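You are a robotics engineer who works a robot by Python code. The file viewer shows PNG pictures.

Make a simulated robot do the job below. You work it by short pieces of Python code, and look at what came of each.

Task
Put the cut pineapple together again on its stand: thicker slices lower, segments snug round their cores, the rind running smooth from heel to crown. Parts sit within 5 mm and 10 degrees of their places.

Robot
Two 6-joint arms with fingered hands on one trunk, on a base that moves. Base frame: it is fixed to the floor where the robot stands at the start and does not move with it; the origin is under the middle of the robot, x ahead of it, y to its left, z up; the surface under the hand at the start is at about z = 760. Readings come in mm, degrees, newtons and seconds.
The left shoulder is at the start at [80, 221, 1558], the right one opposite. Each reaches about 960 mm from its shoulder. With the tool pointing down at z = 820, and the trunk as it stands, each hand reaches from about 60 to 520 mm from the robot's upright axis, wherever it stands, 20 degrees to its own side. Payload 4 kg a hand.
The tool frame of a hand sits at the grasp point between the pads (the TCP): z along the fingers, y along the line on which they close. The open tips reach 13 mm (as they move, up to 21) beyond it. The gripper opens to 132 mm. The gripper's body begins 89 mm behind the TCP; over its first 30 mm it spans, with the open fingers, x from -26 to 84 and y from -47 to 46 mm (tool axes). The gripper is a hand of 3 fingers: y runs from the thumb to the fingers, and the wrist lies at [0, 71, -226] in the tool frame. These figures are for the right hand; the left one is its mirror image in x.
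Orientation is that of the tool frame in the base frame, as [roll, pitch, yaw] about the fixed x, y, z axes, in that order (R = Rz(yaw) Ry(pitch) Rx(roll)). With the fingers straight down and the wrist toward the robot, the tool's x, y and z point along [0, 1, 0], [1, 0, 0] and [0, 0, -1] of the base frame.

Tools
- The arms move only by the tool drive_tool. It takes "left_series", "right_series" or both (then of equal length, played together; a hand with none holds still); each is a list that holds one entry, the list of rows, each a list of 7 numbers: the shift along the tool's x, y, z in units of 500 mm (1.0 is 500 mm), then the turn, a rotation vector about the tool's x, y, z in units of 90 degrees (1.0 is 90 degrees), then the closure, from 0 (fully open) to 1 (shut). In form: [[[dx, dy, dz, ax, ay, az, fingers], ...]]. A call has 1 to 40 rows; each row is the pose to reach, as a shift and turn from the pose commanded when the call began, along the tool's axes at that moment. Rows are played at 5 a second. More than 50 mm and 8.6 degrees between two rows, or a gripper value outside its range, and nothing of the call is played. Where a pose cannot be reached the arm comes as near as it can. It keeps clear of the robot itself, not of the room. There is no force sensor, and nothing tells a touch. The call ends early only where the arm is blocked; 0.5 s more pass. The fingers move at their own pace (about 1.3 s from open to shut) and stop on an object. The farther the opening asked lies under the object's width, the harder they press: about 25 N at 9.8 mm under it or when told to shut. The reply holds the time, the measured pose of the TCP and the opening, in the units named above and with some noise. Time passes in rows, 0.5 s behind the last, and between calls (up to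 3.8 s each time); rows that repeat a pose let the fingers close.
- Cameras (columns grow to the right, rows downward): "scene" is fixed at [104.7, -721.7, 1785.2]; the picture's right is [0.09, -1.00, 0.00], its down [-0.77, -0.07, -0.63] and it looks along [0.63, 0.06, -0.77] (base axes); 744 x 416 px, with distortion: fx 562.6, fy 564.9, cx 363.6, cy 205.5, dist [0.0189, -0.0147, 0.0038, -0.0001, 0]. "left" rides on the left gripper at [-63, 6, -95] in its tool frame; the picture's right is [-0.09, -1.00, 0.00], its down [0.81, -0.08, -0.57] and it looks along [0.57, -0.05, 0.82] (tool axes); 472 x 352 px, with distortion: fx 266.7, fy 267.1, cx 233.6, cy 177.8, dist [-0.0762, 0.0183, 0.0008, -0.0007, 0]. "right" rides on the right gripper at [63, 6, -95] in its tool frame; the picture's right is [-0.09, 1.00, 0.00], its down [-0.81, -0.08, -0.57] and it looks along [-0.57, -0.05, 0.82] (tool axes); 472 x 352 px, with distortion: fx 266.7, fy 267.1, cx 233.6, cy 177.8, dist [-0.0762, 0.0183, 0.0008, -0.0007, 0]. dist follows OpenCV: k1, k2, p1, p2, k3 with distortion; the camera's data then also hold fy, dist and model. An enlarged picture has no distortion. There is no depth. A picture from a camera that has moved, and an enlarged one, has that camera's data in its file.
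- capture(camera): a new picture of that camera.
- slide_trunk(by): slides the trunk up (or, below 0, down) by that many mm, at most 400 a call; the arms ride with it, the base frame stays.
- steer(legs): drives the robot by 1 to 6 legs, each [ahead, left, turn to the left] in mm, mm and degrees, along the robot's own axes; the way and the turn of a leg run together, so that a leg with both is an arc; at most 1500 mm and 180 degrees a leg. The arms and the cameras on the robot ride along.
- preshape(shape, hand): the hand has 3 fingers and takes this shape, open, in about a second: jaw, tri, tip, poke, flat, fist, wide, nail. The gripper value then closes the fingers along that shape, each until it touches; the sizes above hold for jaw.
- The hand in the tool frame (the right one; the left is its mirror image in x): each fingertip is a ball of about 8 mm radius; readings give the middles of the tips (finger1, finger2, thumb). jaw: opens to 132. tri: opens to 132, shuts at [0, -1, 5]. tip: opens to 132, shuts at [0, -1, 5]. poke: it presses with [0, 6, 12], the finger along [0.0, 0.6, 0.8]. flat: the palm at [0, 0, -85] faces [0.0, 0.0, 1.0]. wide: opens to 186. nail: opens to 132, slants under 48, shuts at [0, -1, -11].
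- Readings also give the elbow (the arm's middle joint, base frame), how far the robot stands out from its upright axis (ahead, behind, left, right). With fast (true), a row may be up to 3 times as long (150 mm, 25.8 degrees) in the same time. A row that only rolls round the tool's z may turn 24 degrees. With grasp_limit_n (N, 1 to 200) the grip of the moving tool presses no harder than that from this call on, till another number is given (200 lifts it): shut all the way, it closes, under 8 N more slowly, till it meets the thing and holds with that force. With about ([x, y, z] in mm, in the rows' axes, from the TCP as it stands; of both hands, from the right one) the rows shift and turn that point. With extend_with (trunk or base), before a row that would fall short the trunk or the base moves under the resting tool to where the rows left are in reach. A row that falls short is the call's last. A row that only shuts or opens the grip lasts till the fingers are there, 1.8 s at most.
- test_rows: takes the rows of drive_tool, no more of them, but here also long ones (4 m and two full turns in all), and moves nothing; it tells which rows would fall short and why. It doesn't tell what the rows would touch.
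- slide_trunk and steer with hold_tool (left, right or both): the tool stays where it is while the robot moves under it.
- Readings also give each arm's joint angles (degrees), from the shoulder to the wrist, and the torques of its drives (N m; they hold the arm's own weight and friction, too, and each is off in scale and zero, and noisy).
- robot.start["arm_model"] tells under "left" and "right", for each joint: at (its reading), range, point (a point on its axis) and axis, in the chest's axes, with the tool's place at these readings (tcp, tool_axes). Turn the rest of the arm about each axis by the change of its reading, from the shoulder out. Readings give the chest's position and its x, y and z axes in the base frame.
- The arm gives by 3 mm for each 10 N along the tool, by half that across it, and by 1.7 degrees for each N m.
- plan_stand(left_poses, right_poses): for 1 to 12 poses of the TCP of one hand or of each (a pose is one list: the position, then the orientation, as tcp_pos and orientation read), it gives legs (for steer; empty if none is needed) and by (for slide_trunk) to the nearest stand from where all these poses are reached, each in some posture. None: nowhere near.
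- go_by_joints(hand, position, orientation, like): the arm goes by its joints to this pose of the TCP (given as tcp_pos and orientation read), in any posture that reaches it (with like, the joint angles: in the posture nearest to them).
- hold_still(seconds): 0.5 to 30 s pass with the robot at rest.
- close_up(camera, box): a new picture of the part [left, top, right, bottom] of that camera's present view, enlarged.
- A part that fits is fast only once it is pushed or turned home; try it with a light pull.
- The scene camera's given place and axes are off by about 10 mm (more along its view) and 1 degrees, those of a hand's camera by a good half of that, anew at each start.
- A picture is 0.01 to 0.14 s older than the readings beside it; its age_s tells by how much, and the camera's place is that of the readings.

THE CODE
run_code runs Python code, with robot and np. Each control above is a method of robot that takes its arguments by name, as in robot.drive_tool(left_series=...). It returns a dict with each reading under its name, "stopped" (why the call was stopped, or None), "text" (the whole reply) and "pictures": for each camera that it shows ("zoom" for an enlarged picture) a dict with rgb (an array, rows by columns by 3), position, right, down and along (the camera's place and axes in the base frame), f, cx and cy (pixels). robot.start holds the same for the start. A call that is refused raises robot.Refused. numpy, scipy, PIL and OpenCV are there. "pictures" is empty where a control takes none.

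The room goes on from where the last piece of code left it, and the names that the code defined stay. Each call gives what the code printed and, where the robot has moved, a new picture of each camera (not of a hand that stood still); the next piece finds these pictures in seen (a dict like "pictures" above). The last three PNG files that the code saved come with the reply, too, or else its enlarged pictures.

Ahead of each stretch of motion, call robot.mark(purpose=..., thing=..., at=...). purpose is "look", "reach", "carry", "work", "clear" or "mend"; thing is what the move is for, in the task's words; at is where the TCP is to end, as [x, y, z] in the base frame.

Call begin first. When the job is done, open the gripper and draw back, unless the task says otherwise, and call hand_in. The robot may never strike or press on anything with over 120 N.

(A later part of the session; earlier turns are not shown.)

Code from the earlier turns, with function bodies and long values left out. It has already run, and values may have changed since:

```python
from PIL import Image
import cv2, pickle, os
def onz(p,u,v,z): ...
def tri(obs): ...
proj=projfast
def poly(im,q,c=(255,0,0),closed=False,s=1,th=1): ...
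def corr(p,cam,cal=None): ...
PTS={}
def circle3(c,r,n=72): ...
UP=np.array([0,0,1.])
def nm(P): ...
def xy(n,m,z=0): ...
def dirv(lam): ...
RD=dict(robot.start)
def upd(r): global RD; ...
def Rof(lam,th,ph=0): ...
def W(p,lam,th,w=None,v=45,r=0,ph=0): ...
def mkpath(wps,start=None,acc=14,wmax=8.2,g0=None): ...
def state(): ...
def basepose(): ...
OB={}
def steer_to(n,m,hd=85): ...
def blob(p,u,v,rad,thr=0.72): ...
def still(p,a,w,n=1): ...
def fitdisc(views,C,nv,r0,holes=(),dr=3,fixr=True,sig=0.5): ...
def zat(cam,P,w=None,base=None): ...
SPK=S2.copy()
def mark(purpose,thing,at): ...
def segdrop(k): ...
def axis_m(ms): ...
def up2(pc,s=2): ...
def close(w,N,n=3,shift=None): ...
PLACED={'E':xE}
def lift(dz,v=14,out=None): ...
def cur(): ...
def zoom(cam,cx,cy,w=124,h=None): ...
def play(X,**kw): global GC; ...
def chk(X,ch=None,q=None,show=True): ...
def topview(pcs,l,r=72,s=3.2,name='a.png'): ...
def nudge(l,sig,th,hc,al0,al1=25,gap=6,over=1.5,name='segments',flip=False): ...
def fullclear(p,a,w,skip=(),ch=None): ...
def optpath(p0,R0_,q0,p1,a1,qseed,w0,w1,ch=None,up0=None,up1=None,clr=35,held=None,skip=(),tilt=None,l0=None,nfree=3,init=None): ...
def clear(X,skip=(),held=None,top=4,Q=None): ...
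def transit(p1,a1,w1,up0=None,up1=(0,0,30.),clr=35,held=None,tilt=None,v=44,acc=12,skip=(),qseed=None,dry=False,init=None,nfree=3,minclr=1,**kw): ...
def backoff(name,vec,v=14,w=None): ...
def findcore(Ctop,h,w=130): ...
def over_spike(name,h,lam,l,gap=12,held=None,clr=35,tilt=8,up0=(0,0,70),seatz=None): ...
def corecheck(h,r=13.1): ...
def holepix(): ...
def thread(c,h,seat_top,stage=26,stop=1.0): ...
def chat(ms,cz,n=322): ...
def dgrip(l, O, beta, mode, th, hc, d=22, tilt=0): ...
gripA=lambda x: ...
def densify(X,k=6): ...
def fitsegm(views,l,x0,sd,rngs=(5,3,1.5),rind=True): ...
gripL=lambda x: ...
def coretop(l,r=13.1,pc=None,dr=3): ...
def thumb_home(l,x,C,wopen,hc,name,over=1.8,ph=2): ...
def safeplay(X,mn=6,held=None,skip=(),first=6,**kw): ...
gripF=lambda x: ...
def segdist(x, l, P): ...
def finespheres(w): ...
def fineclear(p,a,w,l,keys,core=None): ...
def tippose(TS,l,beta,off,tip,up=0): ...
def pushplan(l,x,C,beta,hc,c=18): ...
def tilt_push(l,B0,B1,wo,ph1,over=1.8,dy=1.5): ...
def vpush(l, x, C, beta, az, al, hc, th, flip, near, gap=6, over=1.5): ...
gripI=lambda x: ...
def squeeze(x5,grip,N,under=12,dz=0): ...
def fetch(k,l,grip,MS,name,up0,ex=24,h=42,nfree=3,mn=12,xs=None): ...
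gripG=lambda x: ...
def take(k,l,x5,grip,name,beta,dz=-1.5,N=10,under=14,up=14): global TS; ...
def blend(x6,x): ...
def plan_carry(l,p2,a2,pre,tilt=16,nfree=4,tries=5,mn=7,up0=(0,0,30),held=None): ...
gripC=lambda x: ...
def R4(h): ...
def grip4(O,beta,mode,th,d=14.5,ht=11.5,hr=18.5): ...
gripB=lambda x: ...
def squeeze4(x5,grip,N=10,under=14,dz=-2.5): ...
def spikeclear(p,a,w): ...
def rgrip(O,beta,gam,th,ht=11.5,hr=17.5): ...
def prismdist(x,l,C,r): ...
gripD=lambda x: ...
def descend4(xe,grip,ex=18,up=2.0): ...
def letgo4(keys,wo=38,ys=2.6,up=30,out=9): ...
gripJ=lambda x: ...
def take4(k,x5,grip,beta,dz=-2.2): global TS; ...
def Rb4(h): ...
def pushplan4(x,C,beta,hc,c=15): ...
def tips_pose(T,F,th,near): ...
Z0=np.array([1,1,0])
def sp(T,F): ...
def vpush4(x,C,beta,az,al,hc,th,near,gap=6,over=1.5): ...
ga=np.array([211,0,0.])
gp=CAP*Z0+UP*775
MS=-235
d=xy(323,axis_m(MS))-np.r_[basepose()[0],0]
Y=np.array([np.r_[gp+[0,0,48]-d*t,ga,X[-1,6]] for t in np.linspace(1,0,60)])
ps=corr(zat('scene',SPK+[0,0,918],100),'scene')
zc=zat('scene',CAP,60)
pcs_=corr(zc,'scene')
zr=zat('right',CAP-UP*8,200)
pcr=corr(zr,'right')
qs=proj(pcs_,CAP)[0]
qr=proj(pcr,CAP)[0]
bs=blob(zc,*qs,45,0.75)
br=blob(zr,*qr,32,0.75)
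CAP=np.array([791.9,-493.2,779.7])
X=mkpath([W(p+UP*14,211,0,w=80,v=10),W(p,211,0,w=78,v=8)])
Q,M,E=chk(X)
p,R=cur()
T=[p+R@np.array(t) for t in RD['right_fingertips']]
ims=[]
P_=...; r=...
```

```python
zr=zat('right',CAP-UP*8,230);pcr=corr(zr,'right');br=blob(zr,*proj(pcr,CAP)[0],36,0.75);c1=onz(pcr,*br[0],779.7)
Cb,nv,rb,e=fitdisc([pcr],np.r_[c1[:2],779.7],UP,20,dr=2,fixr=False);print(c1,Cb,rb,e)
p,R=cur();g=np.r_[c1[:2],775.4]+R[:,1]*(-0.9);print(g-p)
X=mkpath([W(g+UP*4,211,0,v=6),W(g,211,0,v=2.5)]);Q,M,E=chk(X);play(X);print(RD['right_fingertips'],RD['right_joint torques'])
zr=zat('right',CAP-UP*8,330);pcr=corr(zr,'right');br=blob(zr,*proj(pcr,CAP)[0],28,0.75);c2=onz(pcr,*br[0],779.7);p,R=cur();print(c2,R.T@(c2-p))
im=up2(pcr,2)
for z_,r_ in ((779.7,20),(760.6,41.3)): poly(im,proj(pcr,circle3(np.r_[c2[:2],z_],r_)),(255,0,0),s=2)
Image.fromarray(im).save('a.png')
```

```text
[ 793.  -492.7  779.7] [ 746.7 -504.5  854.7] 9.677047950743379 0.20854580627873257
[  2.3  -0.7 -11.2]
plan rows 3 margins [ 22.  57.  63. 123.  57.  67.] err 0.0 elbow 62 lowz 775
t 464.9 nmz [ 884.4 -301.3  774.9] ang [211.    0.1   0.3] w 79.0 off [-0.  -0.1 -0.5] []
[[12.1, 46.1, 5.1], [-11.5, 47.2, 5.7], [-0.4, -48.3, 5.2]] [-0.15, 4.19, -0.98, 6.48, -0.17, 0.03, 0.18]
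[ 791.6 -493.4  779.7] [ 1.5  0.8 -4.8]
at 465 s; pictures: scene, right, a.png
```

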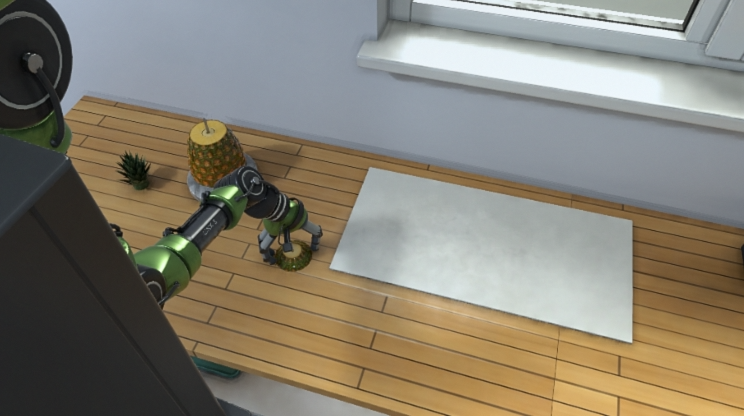

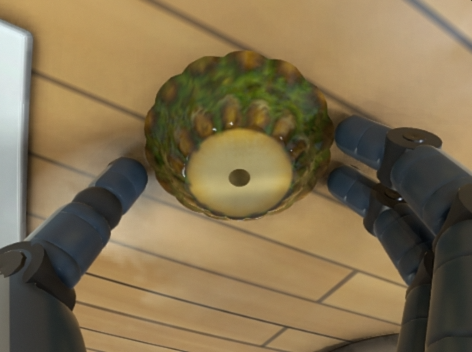

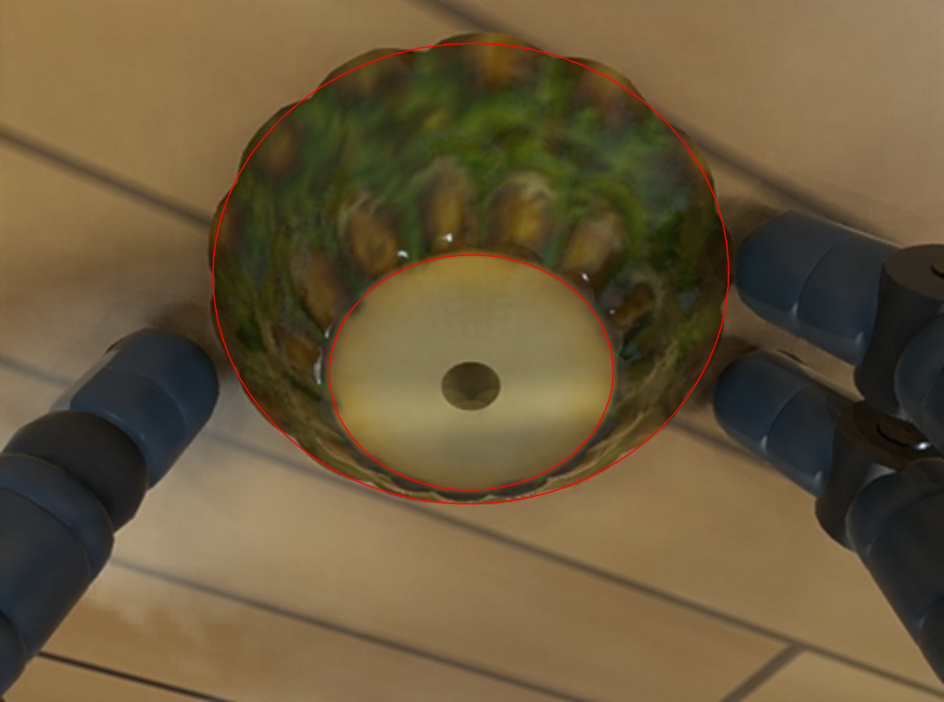

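```python
import inspect
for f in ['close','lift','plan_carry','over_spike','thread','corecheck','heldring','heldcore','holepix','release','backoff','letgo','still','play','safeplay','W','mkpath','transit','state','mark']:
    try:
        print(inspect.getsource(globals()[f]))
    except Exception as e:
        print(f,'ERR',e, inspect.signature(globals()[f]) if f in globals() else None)
print(OB)
print(state())
```

```text
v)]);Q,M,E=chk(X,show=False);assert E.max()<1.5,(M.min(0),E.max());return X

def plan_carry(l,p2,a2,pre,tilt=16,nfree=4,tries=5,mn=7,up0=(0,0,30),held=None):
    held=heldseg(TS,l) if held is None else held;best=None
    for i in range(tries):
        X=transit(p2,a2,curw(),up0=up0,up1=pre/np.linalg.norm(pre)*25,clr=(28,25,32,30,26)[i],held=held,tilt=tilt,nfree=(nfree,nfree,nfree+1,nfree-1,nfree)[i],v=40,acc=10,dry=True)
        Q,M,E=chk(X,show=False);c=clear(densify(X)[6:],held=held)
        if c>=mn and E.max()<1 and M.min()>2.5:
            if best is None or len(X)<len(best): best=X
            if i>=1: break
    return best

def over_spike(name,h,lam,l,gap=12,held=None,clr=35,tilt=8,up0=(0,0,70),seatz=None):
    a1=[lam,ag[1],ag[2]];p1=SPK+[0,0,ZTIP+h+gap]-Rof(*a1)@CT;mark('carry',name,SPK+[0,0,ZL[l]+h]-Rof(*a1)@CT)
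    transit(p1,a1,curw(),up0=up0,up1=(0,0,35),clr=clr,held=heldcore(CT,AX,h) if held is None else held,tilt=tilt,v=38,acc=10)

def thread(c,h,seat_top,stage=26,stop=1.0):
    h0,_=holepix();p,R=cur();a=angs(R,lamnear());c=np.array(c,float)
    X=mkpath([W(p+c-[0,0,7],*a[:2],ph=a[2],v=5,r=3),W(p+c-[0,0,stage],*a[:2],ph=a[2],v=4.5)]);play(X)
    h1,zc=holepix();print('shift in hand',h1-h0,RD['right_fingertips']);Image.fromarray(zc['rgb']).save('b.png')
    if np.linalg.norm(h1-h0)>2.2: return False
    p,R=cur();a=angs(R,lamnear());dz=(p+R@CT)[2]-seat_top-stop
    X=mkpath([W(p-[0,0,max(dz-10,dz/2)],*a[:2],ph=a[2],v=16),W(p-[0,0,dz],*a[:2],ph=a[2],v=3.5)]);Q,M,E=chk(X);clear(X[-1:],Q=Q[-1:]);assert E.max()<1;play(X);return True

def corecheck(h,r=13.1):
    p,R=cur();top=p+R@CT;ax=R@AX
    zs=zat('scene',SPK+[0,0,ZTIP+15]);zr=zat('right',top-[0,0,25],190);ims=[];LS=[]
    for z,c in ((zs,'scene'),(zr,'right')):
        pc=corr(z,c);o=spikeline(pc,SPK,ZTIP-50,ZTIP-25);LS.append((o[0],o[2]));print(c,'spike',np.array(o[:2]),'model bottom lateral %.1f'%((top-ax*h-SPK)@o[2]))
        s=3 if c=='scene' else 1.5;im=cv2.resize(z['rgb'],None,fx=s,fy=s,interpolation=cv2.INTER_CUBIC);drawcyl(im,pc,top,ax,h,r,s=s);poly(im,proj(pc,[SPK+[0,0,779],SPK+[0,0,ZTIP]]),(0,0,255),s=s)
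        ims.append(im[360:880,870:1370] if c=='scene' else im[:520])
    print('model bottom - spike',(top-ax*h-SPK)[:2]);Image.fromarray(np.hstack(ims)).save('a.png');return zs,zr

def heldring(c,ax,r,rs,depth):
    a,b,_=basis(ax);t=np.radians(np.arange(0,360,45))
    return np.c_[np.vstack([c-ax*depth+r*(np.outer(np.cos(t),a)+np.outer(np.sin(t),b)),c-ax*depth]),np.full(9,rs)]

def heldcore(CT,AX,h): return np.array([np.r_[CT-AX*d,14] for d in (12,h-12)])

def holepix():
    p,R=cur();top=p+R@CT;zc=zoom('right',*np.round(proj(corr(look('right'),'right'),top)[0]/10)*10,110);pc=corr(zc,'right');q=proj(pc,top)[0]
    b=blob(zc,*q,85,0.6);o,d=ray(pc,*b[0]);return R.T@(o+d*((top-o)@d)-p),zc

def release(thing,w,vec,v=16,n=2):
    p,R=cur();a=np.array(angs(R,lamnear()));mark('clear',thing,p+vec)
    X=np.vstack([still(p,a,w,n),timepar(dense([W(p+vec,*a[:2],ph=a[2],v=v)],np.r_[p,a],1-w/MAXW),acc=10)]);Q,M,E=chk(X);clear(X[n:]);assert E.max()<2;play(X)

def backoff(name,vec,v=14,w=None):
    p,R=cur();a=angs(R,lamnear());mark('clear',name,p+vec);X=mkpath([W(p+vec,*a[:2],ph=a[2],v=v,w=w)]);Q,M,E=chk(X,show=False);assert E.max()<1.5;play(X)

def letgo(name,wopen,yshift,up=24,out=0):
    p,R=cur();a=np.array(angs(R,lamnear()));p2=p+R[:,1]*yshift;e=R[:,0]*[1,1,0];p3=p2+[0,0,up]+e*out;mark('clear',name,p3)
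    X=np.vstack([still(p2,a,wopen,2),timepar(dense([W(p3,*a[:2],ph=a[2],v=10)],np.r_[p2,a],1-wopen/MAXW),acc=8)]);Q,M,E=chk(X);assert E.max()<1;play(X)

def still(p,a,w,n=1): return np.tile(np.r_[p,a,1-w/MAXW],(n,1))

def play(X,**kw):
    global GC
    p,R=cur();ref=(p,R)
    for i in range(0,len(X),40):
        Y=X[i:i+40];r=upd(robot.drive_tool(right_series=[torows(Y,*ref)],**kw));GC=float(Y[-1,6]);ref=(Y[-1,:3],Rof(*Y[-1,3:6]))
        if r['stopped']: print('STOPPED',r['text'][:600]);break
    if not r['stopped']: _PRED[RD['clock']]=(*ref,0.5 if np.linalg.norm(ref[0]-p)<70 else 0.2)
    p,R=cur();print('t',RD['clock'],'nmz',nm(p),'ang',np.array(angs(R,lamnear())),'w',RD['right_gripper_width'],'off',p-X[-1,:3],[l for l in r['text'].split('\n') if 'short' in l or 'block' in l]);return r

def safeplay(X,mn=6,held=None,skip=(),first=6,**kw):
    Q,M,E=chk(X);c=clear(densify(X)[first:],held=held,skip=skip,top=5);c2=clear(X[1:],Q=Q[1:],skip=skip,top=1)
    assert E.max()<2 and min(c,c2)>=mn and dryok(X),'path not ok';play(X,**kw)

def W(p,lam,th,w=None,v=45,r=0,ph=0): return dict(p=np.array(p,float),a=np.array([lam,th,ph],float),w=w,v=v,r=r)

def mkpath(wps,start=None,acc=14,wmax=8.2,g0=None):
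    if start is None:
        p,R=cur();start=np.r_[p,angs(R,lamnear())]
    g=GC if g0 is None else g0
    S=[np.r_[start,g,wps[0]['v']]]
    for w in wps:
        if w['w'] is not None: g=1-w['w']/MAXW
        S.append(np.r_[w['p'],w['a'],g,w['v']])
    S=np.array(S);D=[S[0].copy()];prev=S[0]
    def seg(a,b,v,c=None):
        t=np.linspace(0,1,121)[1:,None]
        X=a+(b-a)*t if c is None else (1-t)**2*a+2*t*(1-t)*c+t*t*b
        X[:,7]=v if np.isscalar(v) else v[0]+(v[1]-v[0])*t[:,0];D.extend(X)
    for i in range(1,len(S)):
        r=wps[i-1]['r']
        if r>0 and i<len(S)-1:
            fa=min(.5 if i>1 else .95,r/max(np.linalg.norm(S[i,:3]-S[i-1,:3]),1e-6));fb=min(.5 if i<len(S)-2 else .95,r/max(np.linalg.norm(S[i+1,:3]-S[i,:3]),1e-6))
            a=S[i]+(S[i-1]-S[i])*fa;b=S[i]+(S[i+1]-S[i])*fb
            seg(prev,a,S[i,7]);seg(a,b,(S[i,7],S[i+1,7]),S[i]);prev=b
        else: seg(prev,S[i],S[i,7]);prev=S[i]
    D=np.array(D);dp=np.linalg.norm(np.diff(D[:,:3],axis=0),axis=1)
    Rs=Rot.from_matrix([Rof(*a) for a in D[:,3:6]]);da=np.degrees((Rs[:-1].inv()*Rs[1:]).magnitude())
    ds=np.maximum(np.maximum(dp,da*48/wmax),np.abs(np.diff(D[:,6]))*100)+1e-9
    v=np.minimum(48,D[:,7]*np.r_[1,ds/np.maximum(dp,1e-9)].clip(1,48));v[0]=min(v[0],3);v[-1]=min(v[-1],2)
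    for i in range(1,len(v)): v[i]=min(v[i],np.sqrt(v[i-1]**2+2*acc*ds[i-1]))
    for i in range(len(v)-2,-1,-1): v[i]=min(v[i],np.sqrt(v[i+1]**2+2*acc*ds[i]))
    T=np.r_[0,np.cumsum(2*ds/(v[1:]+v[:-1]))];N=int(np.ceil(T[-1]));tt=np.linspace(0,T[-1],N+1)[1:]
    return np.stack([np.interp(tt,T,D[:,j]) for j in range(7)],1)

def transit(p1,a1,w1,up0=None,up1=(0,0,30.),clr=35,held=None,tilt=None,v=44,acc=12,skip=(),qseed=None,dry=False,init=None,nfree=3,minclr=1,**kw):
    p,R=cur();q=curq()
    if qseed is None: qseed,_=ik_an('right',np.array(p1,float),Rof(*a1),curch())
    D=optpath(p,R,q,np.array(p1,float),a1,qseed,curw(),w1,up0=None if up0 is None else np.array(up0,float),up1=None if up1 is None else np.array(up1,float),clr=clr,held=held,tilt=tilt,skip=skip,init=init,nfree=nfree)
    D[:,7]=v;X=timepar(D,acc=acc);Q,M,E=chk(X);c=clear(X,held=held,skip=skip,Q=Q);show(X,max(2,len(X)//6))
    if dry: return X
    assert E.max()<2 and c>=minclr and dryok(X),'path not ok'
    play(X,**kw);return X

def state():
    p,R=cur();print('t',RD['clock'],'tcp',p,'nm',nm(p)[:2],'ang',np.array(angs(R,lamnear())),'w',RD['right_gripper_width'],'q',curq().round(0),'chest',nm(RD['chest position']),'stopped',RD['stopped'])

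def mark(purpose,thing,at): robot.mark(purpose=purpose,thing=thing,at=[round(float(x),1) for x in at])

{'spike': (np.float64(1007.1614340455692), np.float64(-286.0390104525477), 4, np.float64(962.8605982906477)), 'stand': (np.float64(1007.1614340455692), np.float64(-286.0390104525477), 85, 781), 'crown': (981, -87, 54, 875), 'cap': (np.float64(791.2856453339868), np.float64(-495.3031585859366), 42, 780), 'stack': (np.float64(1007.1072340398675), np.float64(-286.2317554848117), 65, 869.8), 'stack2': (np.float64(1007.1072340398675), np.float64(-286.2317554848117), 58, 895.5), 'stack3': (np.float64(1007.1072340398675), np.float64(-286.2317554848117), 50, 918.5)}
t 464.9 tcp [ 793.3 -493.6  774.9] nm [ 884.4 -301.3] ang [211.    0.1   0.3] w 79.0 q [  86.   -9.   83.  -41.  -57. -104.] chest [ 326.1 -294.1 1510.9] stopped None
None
at 465 s; pictures: none, as the robot has not moved
```

```python
print(RD['right_fingertips'],CAP)
zs=zat('scene',CAP);r=robot.capture(camera='right')
Image.fromarray(zs['rgb']).save('a.png');Image.fromarray(cv2.resize(r['pictures']['right']['rgb'],None,fx=2,fy=2,interpolation=cv2.INTER_CUBIC)).save('b.png')
r=robot.capture(camera='scene');Image.fromarray(cv2.resize(r['pictures']['scene']['rgb'],None,fx=2,fy=2,interpolation=cv2.INTER_CUBIC)).save('c.png')
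```

```text
[[12.1, 46.1, 5.1], [-11.5, 47.2, 5.7], [-0.4, -48.3, 5.2]] [ 791.9 -493.2  779.7]
at 465 s; pictures: a.png, b.png, c.png
```

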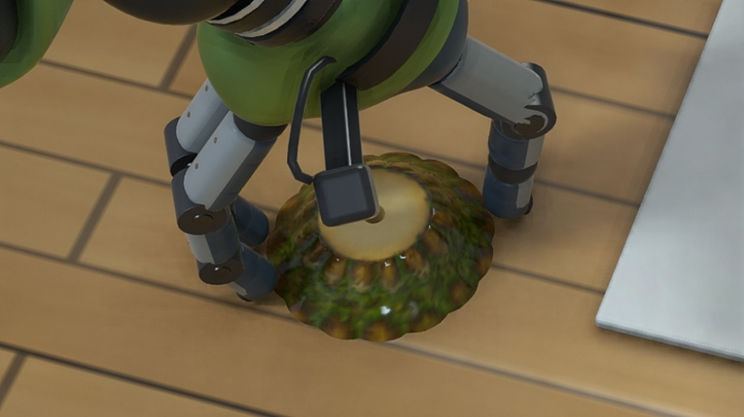

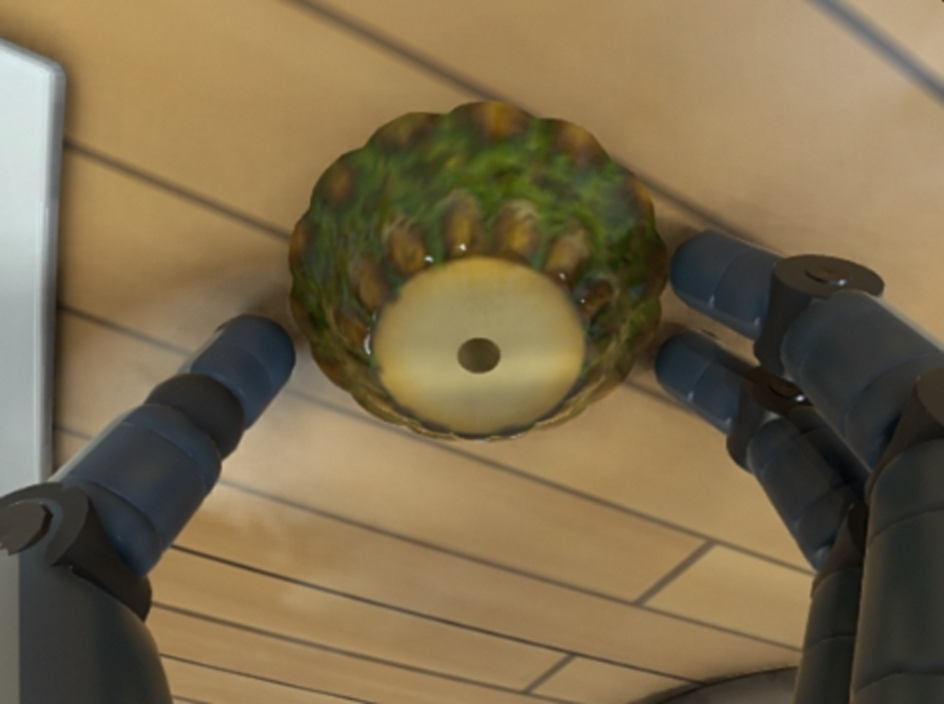

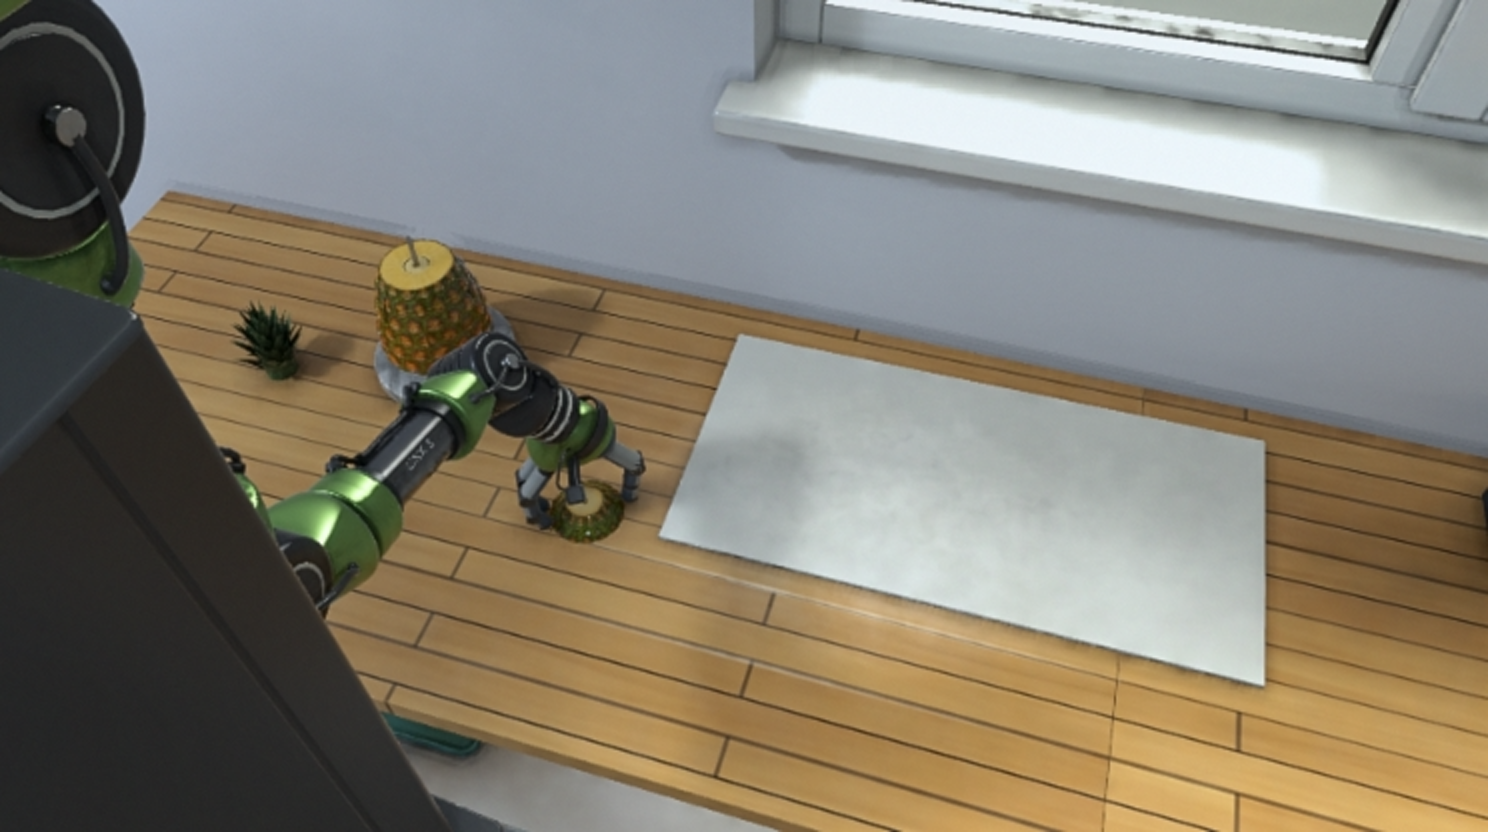

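```python
p,R=cur();mark('reach','cap',p+R[:,0]*1.5)
close(58,14,n=3,shift=R[:,0]*1.5-[0,0,0.8])
zs=zat('scene',CAP);Image.fromarray(zs['rgb']).save('a.png')
r=robot.capture(camera='right');Image.fromarray(cv2.resize(r['pictures']['right']['rgb'],None,fx=2,fy=2,interpolation=cv2.INTER_CUBIC)).save('b.png')
```

```text
t 466.1 nmz [ 883.2 -302.4  774.4] ang [211.    0.1   0.4] w 62.1 off [ 0.  -0.3  0.3] []
[[11.9, 36.1, -0.9], [-12.4, 36.0, -1.3], [0.4, -36.1, -2.9]]
at 466 s; pictures: scene, right, a.png, b.png
```

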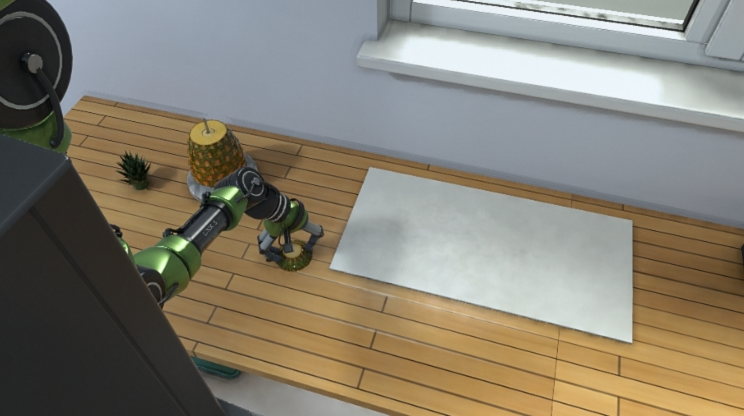

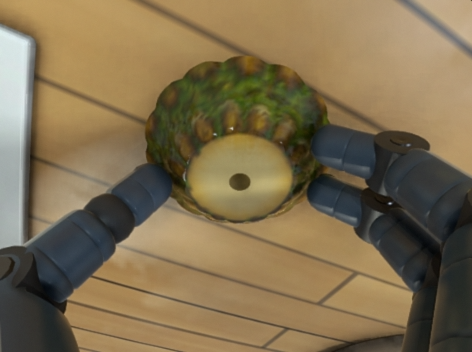

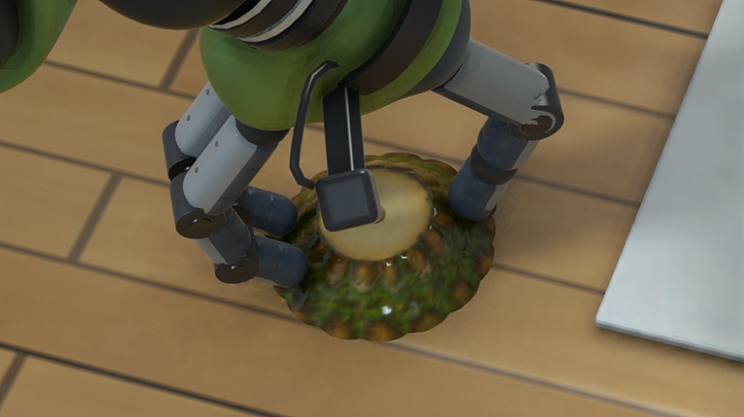

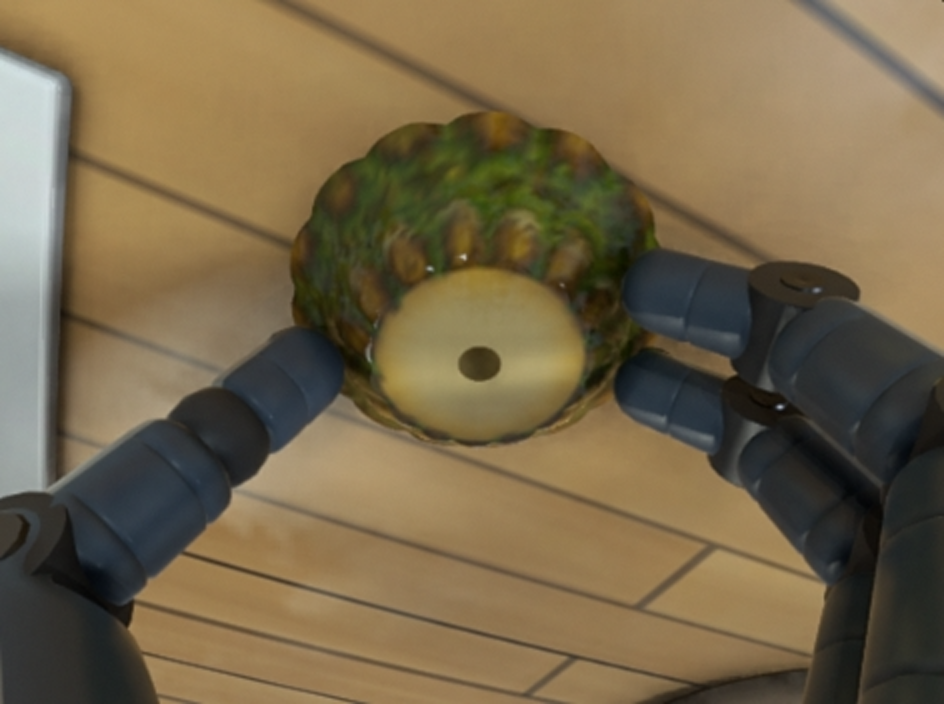

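```python
z0=zat('scene',CAP);q0=[v for k,v in RD.items() if 'torque' in k and 'right' in k]
zt=zoom('right',150,195,80);zf=zoom('right',330,170,110)
p,R=cur();mark('carry','cap',p+[0,0,7])
play(lift(7,v=4));print(RD['right_fingertips']);print(q0,[v for k,v in RD.items() if 'torque' in k and 'right' in k])
zs=zat('scene',CAP);Image.fromarray(np.vstack([z0['rgb'],zs['rgb']])).save('a.png')
Image.fromarray(np.hstack([zt['rgb'],zf['rgb']])).save('b.png')
```

```text
t 467.2 nmz [ 883.5 -302.1  781.3] ang [210.9   0.1   0.3] w 59.4 off [ 0.3  0.2 -0.1] []
[[11.4, 33.2, -2.4], [-12.0, 34.6, -1.6], [-0.1, -33.7, -5.5]]
[[-0.26, 3.64, -1.1, 6.45, -0.21, 0.04, 0.15]] [[-0.65, 4.19, -0.77, 6.01, -0.31, 0.05, 0.12]]
at 467 s; pictures: scene, right, a.png, b.png
```

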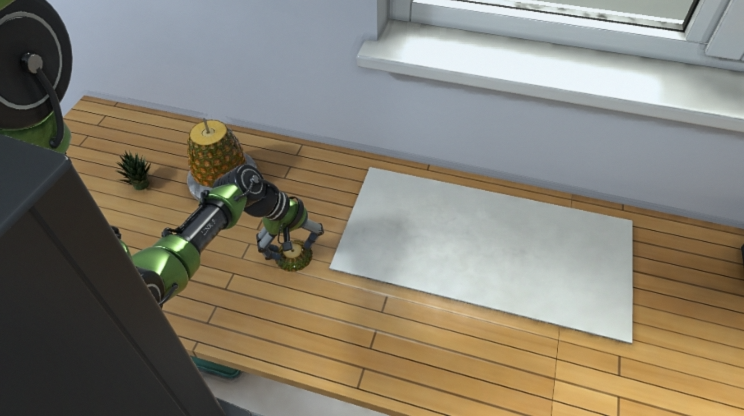

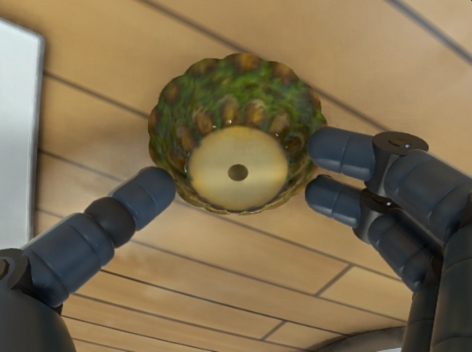

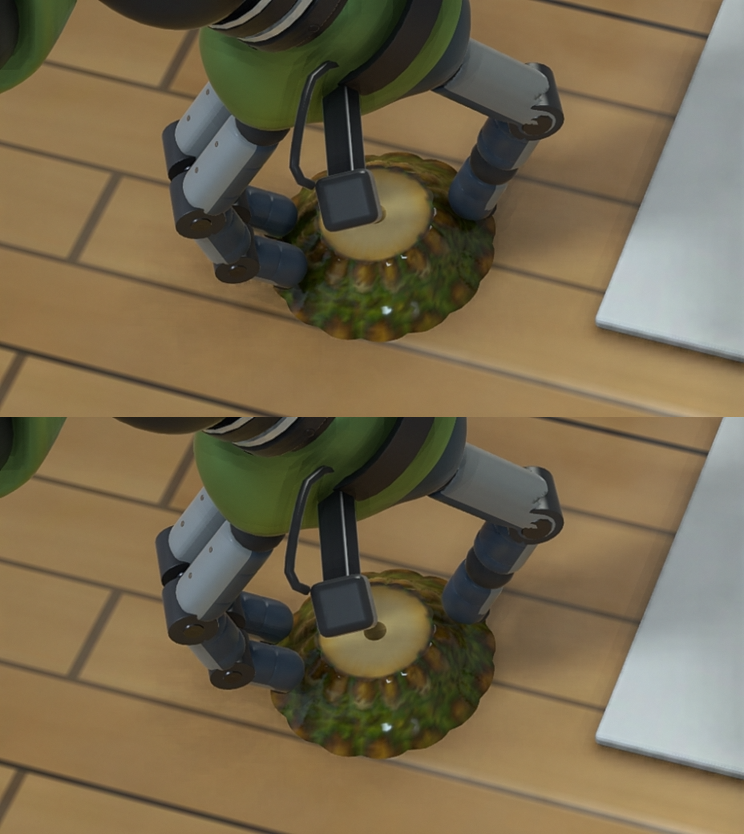

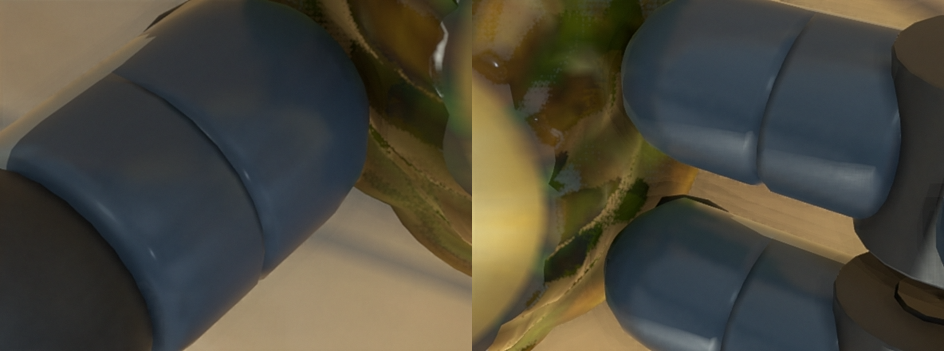

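```python
p,R=cur();C0=np.r_[CAP[:2],773.3]
mark('mend','cap',C0)
upd(robot.preshape(shape='jaw',hand='right'));MAXW=132;GC=0.
print(RD['right_fingertips'],RD['right_gripper_width'])
c=C0+R[:,1]*0.3
X=mkpath([W(c+[0,0,2.5],211,0,w=90,v=10,r=2),W(c,211,0,w=78,v=4)]);Q,M,E=chk(X);assert E.max()<1
play(X,grasp_limit_n=10);print(RD['right_fingertips'])
zs=zat('scene',CAP);Image.fromarray(zs['rgb']).save('a.png')
```

```text
[[12.0, 70.1, 5.8], [-12.2, 70.3, 6.4], [0.9, -73.9, 4.1]] 129.8
plan rows 4 margins [ 22.  57.  63. 123.  57.  68.] err 0.1 elbow 62 lowz 773
t 469.5 nmz [ 882.6 -301.1  773.7] ang [211.    0.1  -0.1] w 81.8 off [-0.2 -0.1  0.4] []
[[12.6, 48.6, 4.9], [-12.4, 49.9, 5.0], [0.1, -48.8, 4.6]]
at 470 s; pictures: scene, right, a.png
```

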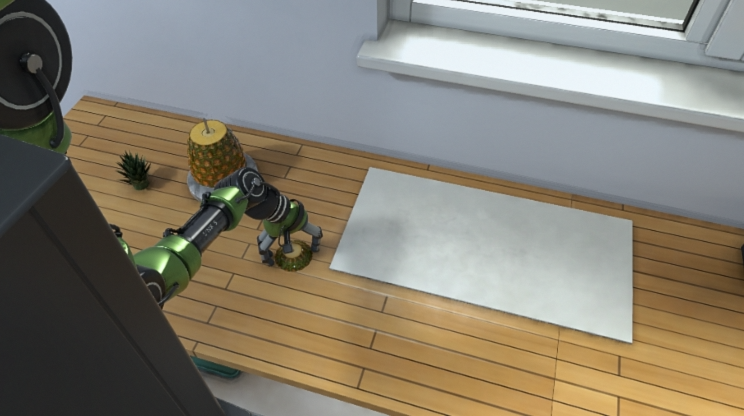

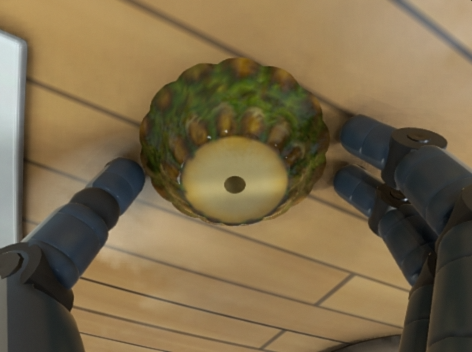

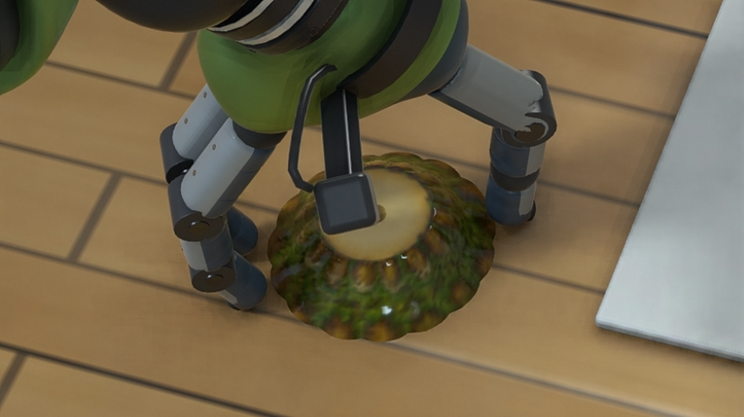

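```python
mark('reach','cap',c)
play(still(c+[0,0,0.2],np.array([211.,0,0]),62,4));print(RD['right_fingertips'])
zs=zat('scene',CAP);Image.fromarray(zs['rgb']).save('a.png')
print([v for k,v in RD.items() if 'torque' in k and 'right' in k])
```

```text
t 471.0 nmz [ 883.1 -301.3  774.1] ang [211.    0.2  -0. ] w 63.0 off [ 0.2 -0.3  0.6] []
[[12.0, 40.0, 5.1], [-12.6, 40.7, 5.4], [-0.1, -40.1, 4.3]]
[[-0.21, 3.08, -1.59, 5.51, -0.16, 0.15, 0.24]]
at 471 s; pictures: scene, right, a.png
```

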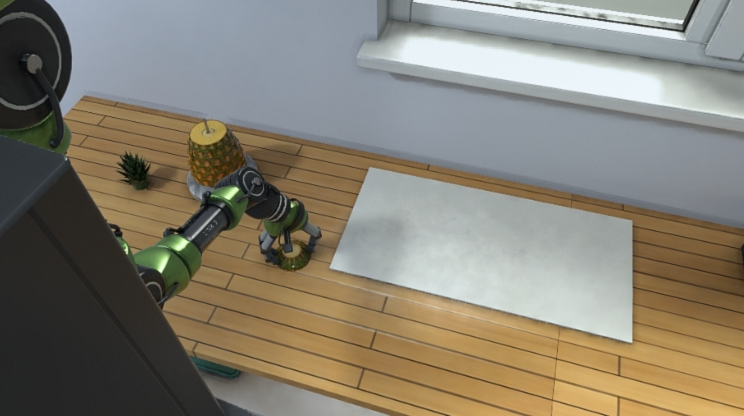

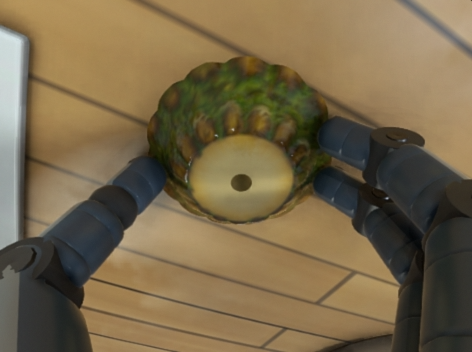

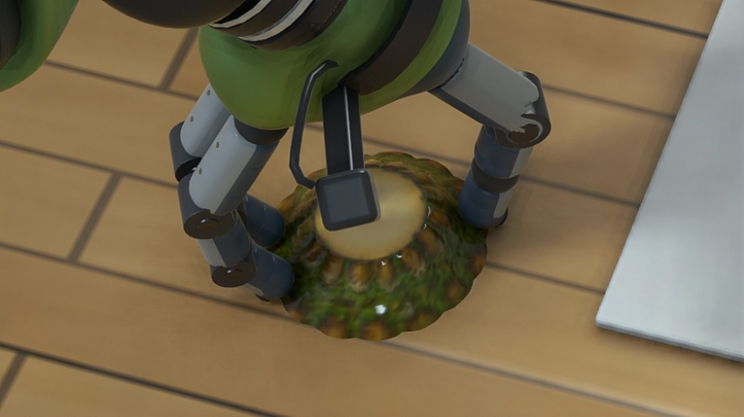

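```python
play(still(c+[0,0,0.2],np.array([211.,0,0]),54,3));print(RD['right_fingertips'])
print([v for k,v in RD.items() if 'torque' in k and 'right' in k])
z0=zat('scene',CAP);Image.fromarray(z0['rgb']).save('a.png')
```

```text
t 471.7 nmz [ 882.8 -301.1  773.9] ang [211.   -0.2  -0.1] w 62.4 off [ 0.  -0.1  0.4] []
[[11.7, 40.6, 4.3], [-12.5, 39.9, 4.7], [-0.6, -38.6, 4.2]]
[[-0.65, 2.6, -0.61, 4.41, -0.01, -0.08, 0.16]]
at 472 s; pictures: scene, a.png
```

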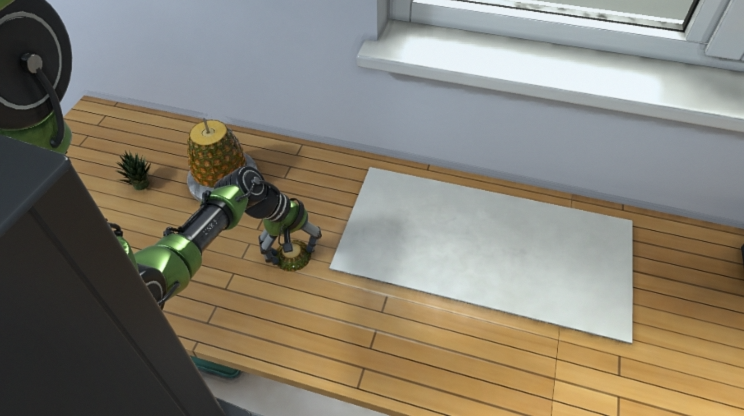

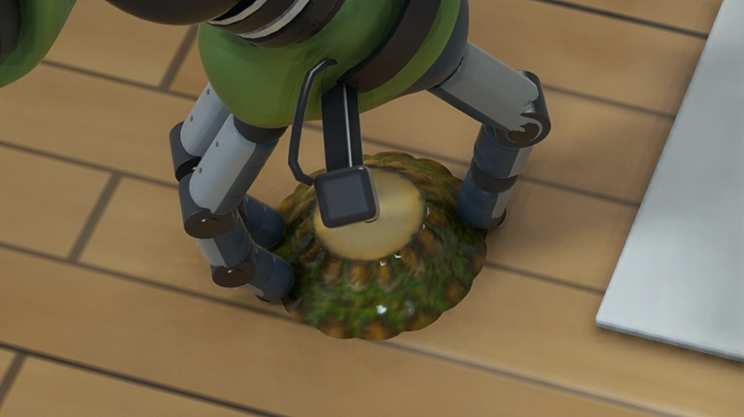

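```python
p,R=cur();mark('carry','cap',p+[0,0,6])
play(lift(6,v=3));print(RD['right_fingertips'])
zs=zat('scene',CAP);Image.fromarray(np.vstack([z0['rgb'],zs['rgb']])).save('a.png')
```

```text
t 472.9 nmz [ 882.7 -301.   779.2] ang [211.   -0.3  -0.2] w 54.8 off [-0.1  0.1 -0.8] []
[[12.0, 35.5, 4.6], [-11.3, 35.9, 4.9], [-0.3, -34.8, 4.0]]
at 473 s; pictures: scene, right, a.png
```

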